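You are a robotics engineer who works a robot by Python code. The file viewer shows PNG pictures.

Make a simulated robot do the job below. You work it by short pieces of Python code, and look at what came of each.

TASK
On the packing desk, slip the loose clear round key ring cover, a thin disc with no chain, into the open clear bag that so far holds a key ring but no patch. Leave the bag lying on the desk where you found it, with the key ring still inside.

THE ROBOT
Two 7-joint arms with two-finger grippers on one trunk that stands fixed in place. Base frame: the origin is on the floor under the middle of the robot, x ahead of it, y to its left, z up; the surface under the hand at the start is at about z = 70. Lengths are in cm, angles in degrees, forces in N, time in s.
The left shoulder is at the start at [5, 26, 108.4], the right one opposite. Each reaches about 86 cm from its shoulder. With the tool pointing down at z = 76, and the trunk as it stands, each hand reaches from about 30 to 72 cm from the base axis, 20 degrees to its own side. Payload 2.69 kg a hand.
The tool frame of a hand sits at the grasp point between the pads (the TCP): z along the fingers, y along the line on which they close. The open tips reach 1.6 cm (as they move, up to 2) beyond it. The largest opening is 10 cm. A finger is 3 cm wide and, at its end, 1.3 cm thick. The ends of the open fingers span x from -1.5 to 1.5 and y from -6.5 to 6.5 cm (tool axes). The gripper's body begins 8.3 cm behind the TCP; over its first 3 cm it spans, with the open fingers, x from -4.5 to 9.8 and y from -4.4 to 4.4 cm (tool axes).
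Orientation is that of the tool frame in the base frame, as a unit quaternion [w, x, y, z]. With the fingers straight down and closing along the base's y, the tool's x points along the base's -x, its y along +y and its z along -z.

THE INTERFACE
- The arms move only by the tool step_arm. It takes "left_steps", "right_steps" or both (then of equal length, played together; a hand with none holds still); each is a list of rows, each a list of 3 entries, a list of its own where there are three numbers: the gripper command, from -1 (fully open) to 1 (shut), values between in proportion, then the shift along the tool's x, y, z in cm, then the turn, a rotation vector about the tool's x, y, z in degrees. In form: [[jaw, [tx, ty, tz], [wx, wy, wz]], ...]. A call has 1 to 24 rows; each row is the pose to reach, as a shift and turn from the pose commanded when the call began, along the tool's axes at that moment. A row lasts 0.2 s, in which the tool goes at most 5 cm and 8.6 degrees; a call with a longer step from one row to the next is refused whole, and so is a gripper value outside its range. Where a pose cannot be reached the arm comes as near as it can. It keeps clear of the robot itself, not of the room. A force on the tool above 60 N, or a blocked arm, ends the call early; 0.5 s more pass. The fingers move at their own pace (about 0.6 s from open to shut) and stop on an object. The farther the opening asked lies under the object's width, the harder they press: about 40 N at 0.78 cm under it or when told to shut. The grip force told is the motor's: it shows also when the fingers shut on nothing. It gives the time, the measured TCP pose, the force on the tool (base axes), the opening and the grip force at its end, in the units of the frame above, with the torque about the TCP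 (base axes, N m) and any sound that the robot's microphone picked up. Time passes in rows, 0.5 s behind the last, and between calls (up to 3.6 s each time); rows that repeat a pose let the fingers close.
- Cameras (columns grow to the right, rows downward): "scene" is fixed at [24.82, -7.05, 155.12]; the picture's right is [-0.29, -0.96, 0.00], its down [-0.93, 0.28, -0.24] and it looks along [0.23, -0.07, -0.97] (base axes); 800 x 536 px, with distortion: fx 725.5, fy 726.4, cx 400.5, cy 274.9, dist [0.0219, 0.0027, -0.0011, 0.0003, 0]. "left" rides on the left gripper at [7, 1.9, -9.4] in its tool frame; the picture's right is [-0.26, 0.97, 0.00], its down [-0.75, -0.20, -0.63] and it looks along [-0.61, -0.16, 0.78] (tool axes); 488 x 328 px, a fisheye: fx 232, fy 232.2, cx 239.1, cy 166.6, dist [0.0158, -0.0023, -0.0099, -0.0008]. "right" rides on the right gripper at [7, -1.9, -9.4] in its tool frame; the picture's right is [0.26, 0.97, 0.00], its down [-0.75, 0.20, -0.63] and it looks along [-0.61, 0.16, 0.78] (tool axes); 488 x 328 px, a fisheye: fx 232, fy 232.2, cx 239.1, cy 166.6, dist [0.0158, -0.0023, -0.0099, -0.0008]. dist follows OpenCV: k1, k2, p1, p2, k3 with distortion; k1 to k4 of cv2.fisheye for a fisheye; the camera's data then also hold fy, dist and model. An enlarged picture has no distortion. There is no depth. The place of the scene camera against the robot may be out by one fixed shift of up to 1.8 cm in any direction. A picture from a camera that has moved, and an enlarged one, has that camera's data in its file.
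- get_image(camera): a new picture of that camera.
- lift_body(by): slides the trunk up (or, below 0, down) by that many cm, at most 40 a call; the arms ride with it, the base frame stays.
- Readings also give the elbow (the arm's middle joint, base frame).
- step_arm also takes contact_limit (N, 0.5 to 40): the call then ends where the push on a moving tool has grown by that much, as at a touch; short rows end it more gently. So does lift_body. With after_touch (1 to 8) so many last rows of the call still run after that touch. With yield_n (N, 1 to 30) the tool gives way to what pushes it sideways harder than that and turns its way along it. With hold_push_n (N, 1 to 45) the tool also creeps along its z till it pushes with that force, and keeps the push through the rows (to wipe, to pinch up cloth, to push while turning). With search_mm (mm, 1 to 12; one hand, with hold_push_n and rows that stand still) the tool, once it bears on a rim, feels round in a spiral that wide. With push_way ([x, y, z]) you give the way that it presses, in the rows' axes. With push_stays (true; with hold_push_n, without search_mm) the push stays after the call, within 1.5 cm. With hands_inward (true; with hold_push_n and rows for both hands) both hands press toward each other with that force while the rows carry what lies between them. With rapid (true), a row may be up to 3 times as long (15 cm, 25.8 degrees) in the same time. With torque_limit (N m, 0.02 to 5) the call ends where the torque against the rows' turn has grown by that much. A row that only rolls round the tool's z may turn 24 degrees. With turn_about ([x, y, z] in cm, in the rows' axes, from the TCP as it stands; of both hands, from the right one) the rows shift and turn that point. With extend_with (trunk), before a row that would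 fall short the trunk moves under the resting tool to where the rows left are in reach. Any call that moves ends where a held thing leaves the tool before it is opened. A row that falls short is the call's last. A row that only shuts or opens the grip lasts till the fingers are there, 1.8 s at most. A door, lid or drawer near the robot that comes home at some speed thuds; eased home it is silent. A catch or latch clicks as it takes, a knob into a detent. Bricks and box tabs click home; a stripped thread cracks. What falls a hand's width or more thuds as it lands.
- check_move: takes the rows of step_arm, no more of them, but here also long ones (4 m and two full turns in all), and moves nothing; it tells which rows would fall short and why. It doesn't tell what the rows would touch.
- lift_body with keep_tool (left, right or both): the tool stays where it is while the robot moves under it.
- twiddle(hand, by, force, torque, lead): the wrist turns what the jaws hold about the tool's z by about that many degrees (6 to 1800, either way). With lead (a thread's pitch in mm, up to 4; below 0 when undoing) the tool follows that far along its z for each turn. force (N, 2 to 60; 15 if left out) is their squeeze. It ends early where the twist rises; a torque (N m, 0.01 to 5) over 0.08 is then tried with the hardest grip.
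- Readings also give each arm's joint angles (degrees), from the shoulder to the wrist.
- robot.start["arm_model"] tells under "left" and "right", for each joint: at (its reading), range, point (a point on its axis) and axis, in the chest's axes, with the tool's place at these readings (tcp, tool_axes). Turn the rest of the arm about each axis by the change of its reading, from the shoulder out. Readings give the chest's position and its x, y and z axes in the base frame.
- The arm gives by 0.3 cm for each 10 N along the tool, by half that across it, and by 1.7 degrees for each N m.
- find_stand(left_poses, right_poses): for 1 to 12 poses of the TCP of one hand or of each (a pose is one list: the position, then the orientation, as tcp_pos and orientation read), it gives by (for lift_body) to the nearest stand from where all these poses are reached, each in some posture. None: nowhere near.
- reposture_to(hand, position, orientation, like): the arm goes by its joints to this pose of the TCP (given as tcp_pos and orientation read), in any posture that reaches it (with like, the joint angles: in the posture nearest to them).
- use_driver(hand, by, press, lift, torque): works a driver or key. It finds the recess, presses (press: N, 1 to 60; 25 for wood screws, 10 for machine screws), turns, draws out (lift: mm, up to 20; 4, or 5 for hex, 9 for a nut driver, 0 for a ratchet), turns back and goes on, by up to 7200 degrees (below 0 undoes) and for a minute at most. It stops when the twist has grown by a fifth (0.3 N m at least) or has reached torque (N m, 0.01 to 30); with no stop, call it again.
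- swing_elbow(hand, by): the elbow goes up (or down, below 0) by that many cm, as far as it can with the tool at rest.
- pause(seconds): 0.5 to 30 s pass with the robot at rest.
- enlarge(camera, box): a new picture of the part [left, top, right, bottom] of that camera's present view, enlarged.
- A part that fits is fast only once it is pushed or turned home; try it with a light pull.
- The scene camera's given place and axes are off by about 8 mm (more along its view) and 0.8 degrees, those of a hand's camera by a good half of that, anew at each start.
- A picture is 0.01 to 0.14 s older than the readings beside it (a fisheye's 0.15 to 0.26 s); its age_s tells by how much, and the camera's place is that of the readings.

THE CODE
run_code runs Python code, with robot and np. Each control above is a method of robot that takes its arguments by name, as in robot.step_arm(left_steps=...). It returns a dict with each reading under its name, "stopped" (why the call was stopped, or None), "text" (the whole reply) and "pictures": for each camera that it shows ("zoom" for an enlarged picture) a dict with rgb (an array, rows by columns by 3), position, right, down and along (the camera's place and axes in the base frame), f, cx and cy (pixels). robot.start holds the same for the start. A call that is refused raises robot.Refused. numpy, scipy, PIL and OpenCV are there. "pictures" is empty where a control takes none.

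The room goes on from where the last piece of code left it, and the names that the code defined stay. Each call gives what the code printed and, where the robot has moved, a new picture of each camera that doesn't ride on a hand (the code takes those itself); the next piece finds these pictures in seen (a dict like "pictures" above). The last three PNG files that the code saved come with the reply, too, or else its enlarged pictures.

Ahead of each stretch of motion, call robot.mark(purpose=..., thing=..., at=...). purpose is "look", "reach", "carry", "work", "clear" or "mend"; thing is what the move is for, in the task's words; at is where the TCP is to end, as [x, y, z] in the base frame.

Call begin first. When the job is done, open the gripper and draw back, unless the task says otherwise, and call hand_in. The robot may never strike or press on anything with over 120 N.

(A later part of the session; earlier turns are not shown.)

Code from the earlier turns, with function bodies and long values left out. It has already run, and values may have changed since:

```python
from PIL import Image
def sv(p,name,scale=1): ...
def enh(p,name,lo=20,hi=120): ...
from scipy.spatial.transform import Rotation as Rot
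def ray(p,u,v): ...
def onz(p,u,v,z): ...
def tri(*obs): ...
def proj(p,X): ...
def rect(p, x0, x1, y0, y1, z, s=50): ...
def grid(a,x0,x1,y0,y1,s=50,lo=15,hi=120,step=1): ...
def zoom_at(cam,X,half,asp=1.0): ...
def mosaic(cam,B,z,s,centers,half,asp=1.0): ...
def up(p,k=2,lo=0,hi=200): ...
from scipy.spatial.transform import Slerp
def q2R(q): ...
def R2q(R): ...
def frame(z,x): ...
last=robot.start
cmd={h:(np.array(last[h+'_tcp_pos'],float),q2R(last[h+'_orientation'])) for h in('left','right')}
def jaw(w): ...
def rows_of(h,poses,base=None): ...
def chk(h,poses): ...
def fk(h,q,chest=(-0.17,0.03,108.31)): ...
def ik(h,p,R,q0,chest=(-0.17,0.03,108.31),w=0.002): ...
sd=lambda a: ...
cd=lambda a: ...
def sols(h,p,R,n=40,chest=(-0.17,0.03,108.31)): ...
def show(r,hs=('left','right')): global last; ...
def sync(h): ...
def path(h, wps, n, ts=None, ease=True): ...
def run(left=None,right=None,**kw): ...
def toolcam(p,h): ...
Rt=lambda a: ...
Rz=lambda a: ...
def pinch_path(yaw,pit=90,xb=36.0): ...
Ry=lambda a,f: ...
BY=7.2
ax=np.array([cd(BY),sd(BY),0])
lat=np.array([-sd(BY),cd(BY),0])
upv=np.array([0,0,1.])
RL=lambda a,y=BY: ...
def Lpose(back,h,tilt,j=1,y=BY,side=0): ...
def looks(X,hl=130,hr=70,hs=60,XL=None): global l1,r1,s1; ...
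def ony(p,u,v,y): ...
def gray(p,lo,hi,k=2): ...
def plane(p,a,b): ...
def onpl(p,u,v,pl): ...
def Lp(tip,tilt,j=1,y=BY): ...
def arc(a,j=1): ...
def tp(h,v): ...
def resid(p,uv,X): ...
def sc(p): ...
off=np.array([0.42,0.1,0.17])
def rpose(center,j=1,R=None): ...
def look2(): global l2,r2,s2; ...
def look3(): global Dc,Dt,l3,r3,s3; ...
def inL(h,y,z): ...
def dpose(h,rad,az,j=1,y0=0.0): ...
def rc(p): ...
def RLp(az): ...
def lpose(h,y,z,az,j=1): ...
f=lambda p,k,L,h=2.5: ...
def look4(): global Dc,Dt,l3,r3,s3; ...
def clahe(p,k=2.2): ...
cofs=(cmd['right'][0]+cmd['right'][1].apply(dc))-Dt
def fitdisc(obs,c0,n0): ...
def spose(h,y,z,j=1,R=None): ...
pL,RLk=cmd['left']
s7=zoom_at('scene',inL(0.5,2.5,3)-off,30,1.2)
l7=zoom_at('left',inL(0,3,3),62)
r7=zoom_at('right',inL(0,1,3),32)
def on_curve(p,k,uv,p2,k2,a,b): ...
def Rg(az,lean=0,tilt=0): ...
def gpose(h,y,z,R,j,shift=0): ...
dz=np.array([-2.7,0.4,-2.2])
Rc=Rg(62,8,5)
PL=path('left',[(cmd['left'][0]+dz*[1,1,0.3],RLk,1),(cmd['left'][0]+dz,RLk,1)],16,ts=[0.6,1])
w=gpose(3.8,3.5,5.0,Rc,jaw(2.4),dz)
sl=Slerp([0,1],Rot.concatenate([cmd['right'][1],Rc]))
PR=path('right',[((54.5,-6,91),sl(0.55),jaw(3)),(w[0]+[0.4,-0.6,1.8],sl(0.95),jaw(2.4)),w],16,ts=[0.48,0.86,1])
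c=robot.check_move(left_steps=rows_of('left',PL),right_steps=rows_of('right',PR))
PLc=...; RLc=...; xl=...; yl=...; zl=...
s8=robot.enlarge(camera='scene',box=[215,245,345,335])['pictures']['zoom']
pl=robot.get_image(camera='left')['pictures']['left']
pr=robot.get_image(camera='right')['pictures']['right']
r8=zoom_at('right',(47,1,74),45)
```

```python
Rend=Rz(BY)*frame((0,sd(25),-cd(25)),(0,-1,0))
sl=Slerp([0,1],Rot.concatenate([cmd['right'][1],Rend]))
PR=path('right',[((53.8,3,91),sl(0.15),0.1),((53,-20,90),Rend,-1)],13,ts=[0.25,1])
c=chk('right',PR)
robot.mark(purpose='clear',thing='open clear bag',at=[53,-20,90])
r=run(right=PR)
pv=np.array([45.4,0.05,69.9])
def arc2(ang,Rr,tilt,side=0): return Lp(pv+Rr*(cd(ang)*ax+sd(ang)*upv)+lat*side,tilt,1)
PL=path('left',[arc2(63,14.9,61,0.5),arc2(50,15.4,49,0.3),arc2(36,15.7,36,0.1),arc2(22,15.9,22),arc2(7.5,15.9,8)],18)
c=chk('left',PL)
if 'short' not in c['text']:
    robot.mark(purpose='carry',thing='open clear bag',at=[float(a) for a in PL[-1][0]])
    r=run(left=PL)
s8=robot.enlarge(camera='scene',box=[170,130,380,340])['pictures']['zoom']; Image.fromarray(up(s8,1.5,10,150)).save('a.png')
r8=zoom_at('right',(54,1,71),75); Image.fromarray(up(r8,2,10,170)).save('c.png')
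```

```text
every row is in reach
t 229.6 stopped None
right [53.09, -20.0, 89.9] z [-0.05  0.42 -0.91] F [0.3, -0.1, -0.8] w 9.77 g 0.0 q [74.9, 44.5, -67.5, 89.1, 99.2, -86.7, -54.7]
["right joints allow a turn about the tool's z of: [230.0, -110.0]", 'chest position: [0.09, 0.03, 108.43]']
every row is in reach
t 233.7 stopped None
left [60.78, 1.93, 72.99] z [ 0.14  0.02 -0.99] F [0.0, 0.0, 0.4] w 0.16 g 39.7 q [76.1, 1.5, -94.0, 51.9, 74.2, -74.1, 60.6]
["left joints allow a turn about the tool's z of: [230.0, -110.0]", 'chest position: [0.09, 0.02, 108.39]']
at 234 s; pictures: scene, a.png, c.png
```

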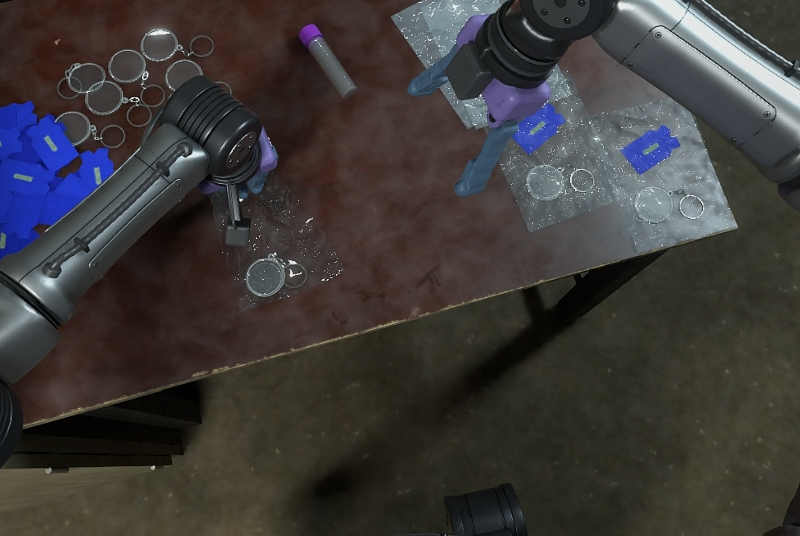

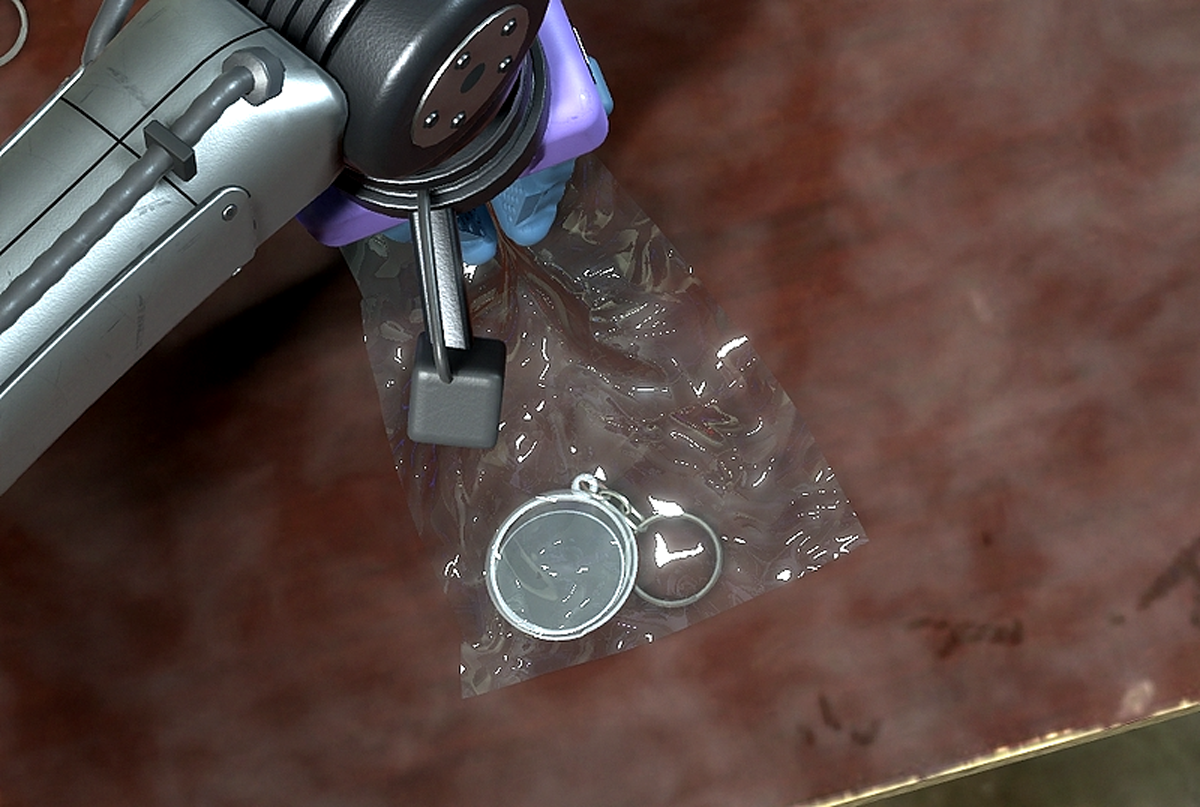

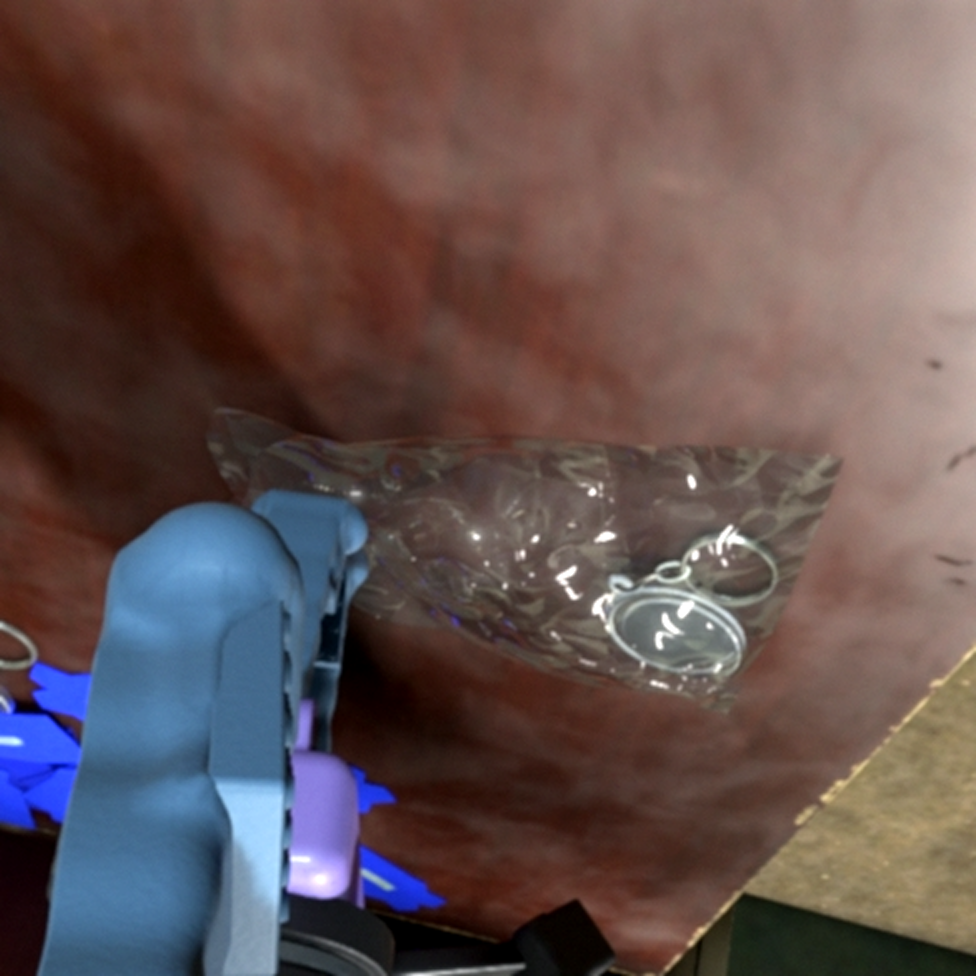

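```python
b=np.array([60.6,2.0])
PL=[((*b,72.5),RL(4),1),((*b,72.05),RL(1),1),((*b,71.85),RL(0),1),((*b,71.93),RL(0),jaw(1.3)),((*b,72.02),RL(0),jaw(2.5)),((*b,72.1),RL(0),jaw(3.7)),((*b,72.17),RL(0),jaw(5)),((*b,72.2),RL(0),jaw(5.6)),
    ((*b,72.8),RL(0),jaw(6)),((*b,74.3),RL(0),jaw(6.5)),((60.3,2.2,76.6),RL(0),jaw(7)),((59.5,2.8,79.5),RL(0),jaw(8))]
robot.mark(purpose='clear',thing='open clear bag',at=[59.5,2.8,79.5])
r=run(left=PL)
r8=zoom_at('right',(55,1,71),75); Image.fromarray(up(r8,2,10,170)).save('c.png')
pl=robot.get_image(camera='left')['pictures']['left']; Image.fromarray(up(pl,2,0,170)).save('b.png')
s8=robot.enlarge(camera='scene',box=[170,130,380,340])['pictures']['zoom']; Image.fromarray(up(s8,1.5,10,150)).save('a.png')
```

```text
t 237.8 stopped None
left [59.34, 2.97, 79.29] z [ 0.  0. -1.] F [-0.3, -0.3, 0.2] w 8.02 g 0.0 q [80.7, 4.3, -89.4, 54.7, 82.3, -84.5, 57.8]
["left joints allow a turn about the tool's z of: [230.0, -110.0]", 'chest position: [0.13, 0.09, 108.46]']
at 238 s; pictures: scene, c.png, b.png, a.png
```

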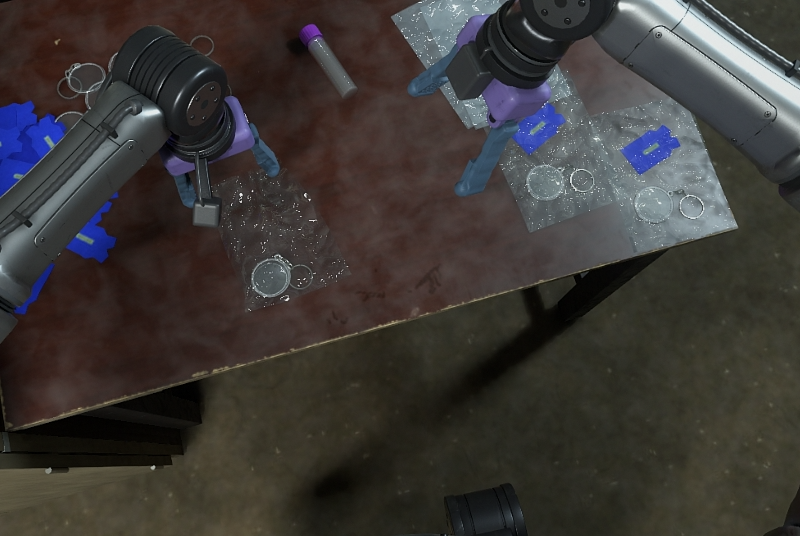

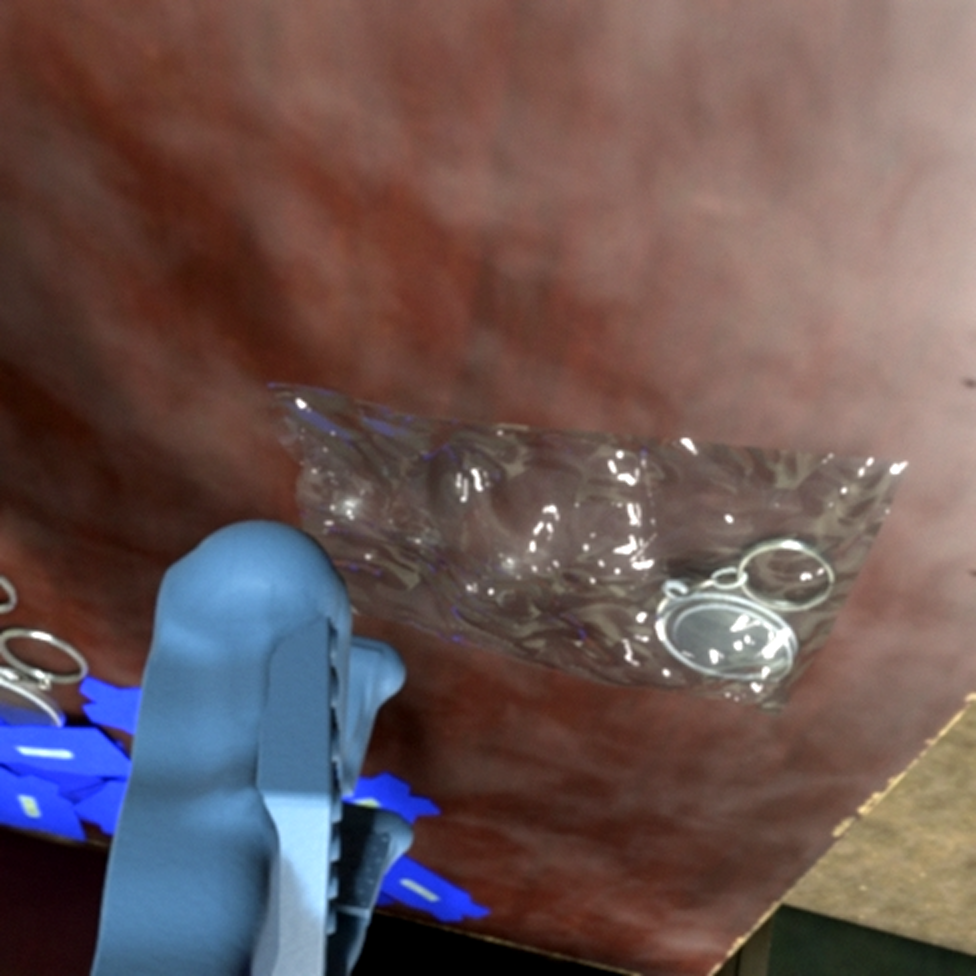

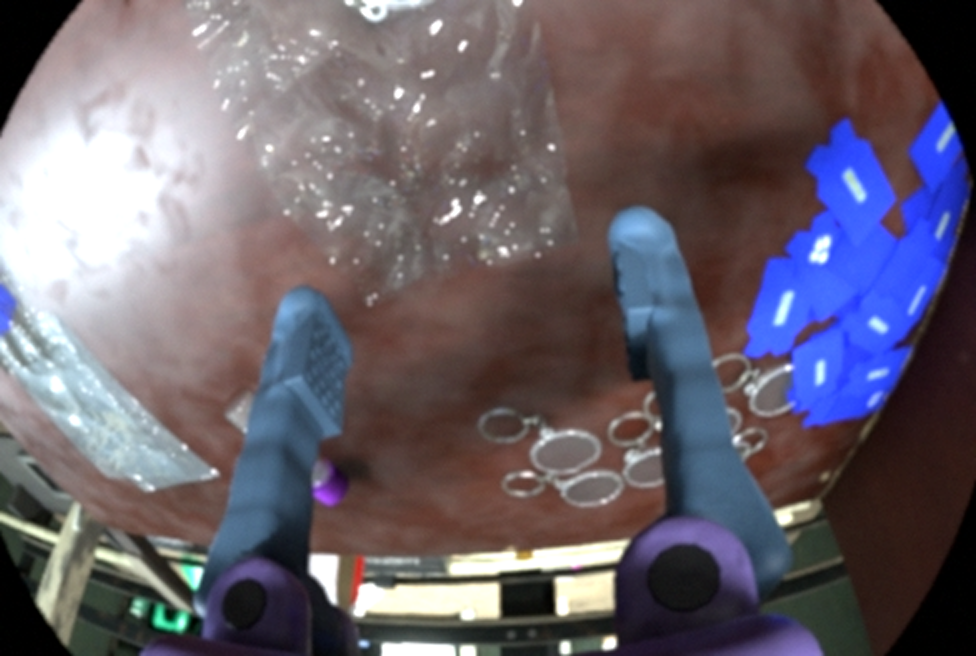

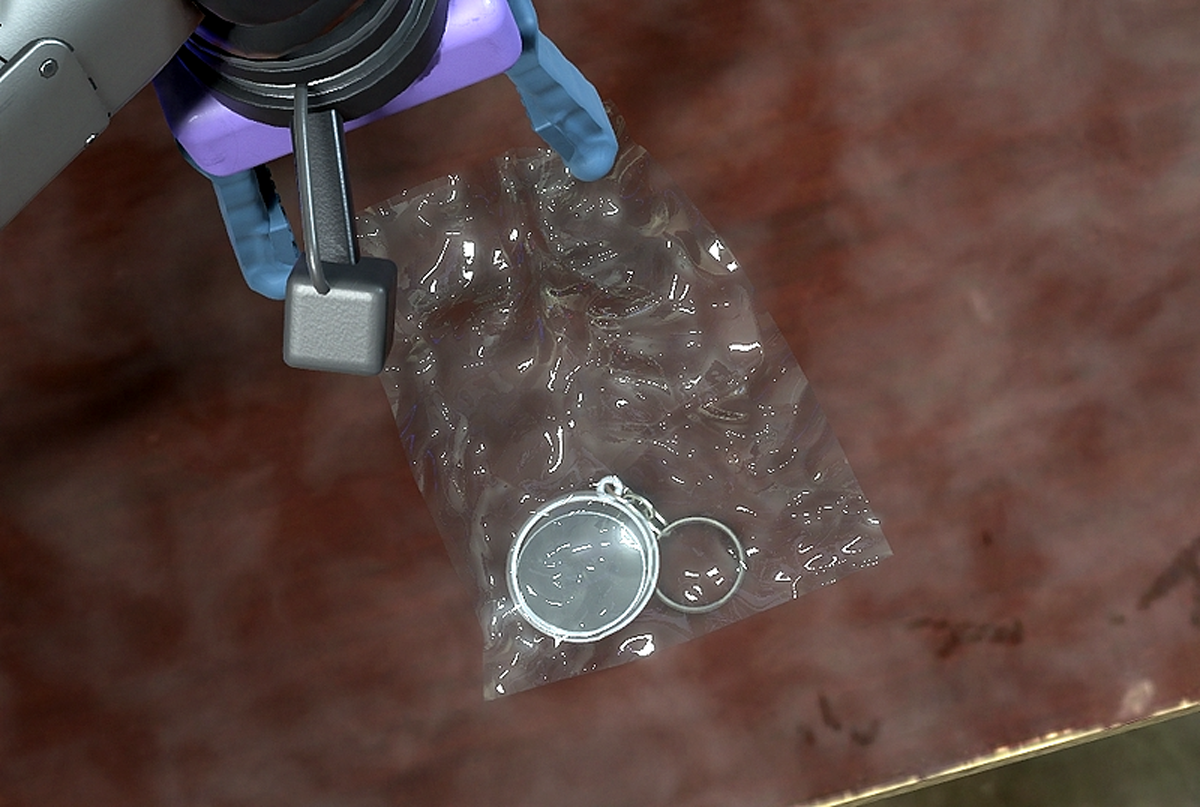

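```python
robot.mark(purpose='clear',thing='open clear bag',at=[50,12,93])
r=run(left=path('left',[((50,12,93),RL(0),-1)],9))
z=robot.enlarge(camera='scene',box=[170,130,380,340])
Image.fromarray(z['pictures']['zoom']['rgb']).save('final_zoom.png')
a=robot.start['pictures']['scene']['rgb']
b=robot.get_image(camera='scene')['pictures']['scene']['rgb']
Image.fromarray(np.vstack([a,b])).save('before_after.png')
```

```text
t 240.0 stopped None
left [49.88, 12.04, 93.05] z [-0.  0. -1.] F [-1.2, -0.3, -0.5] w 9.89 g 0.0 q [90.8, 28.4, -82.5, 93.8, 91.2, -98.0, 72.6]
["left joints allow a turn about the tool's z of: [240.0, -100.0]", 'chest position: [0.02, -0.1, 108.31]']
at 240 s; pictures: scene, final_zoom.png, before_after.png
```

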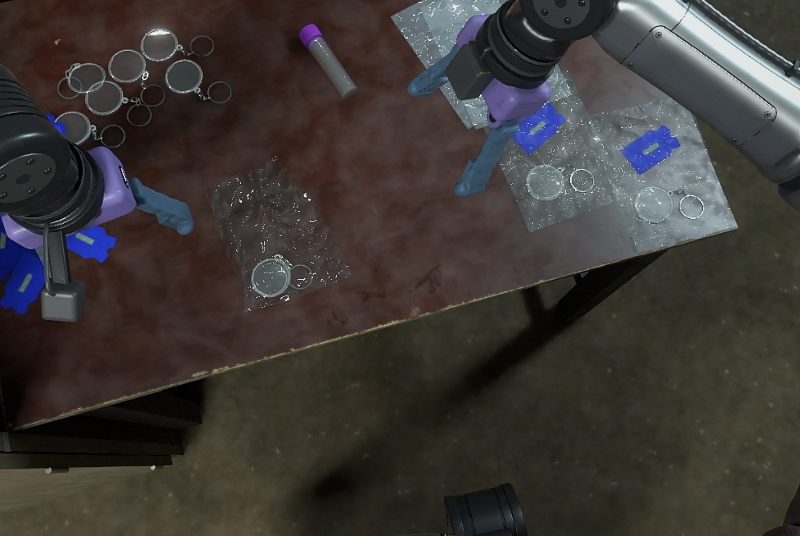

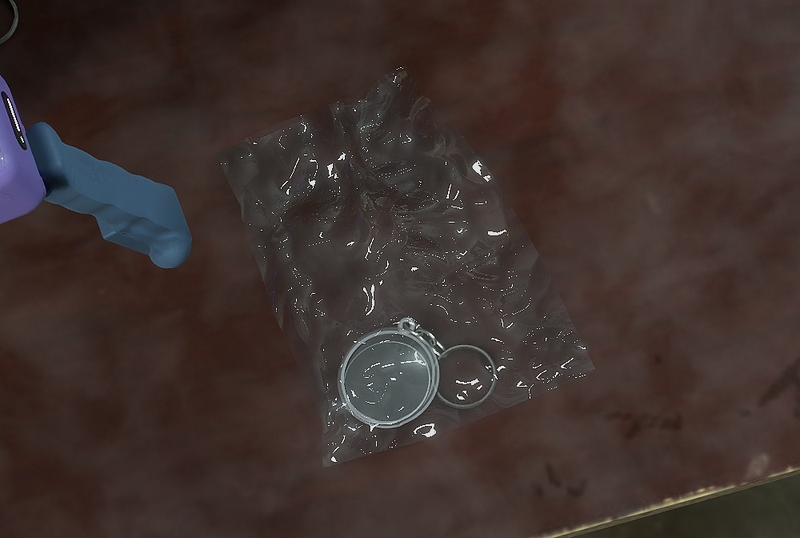

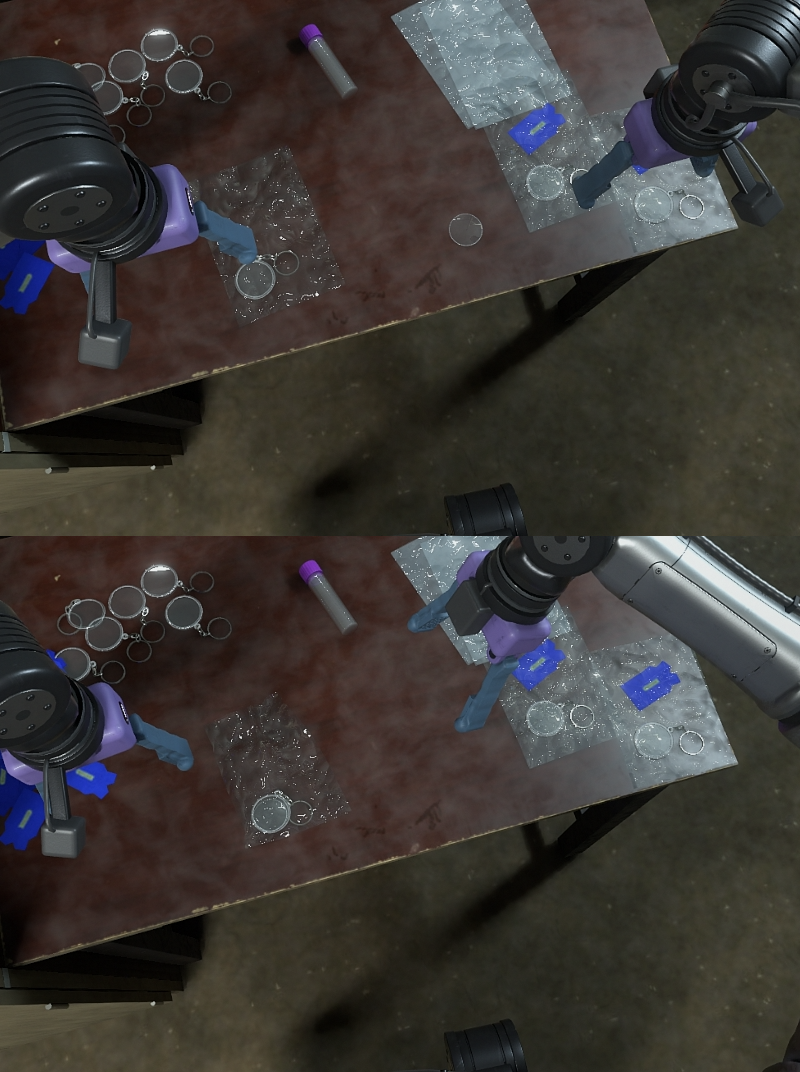

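```python
z=robot.enlarge(camera='scene',box=[225,235,335,320])
Image.fromarray(z['pictures']['zoom']['rgb']).save('final_zoom2.png')
```

```text
at 240 s; pictures: final_zoom2.png
```

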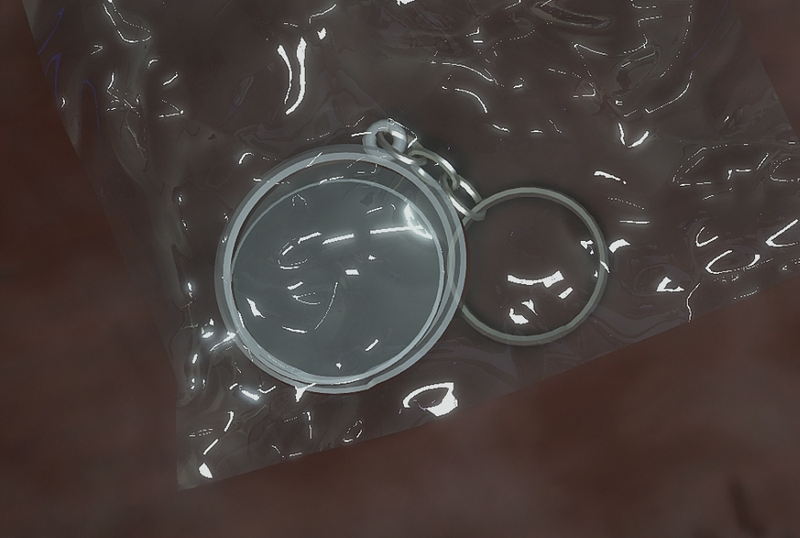

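Request:
hand_in()

```text
Handed in.
```

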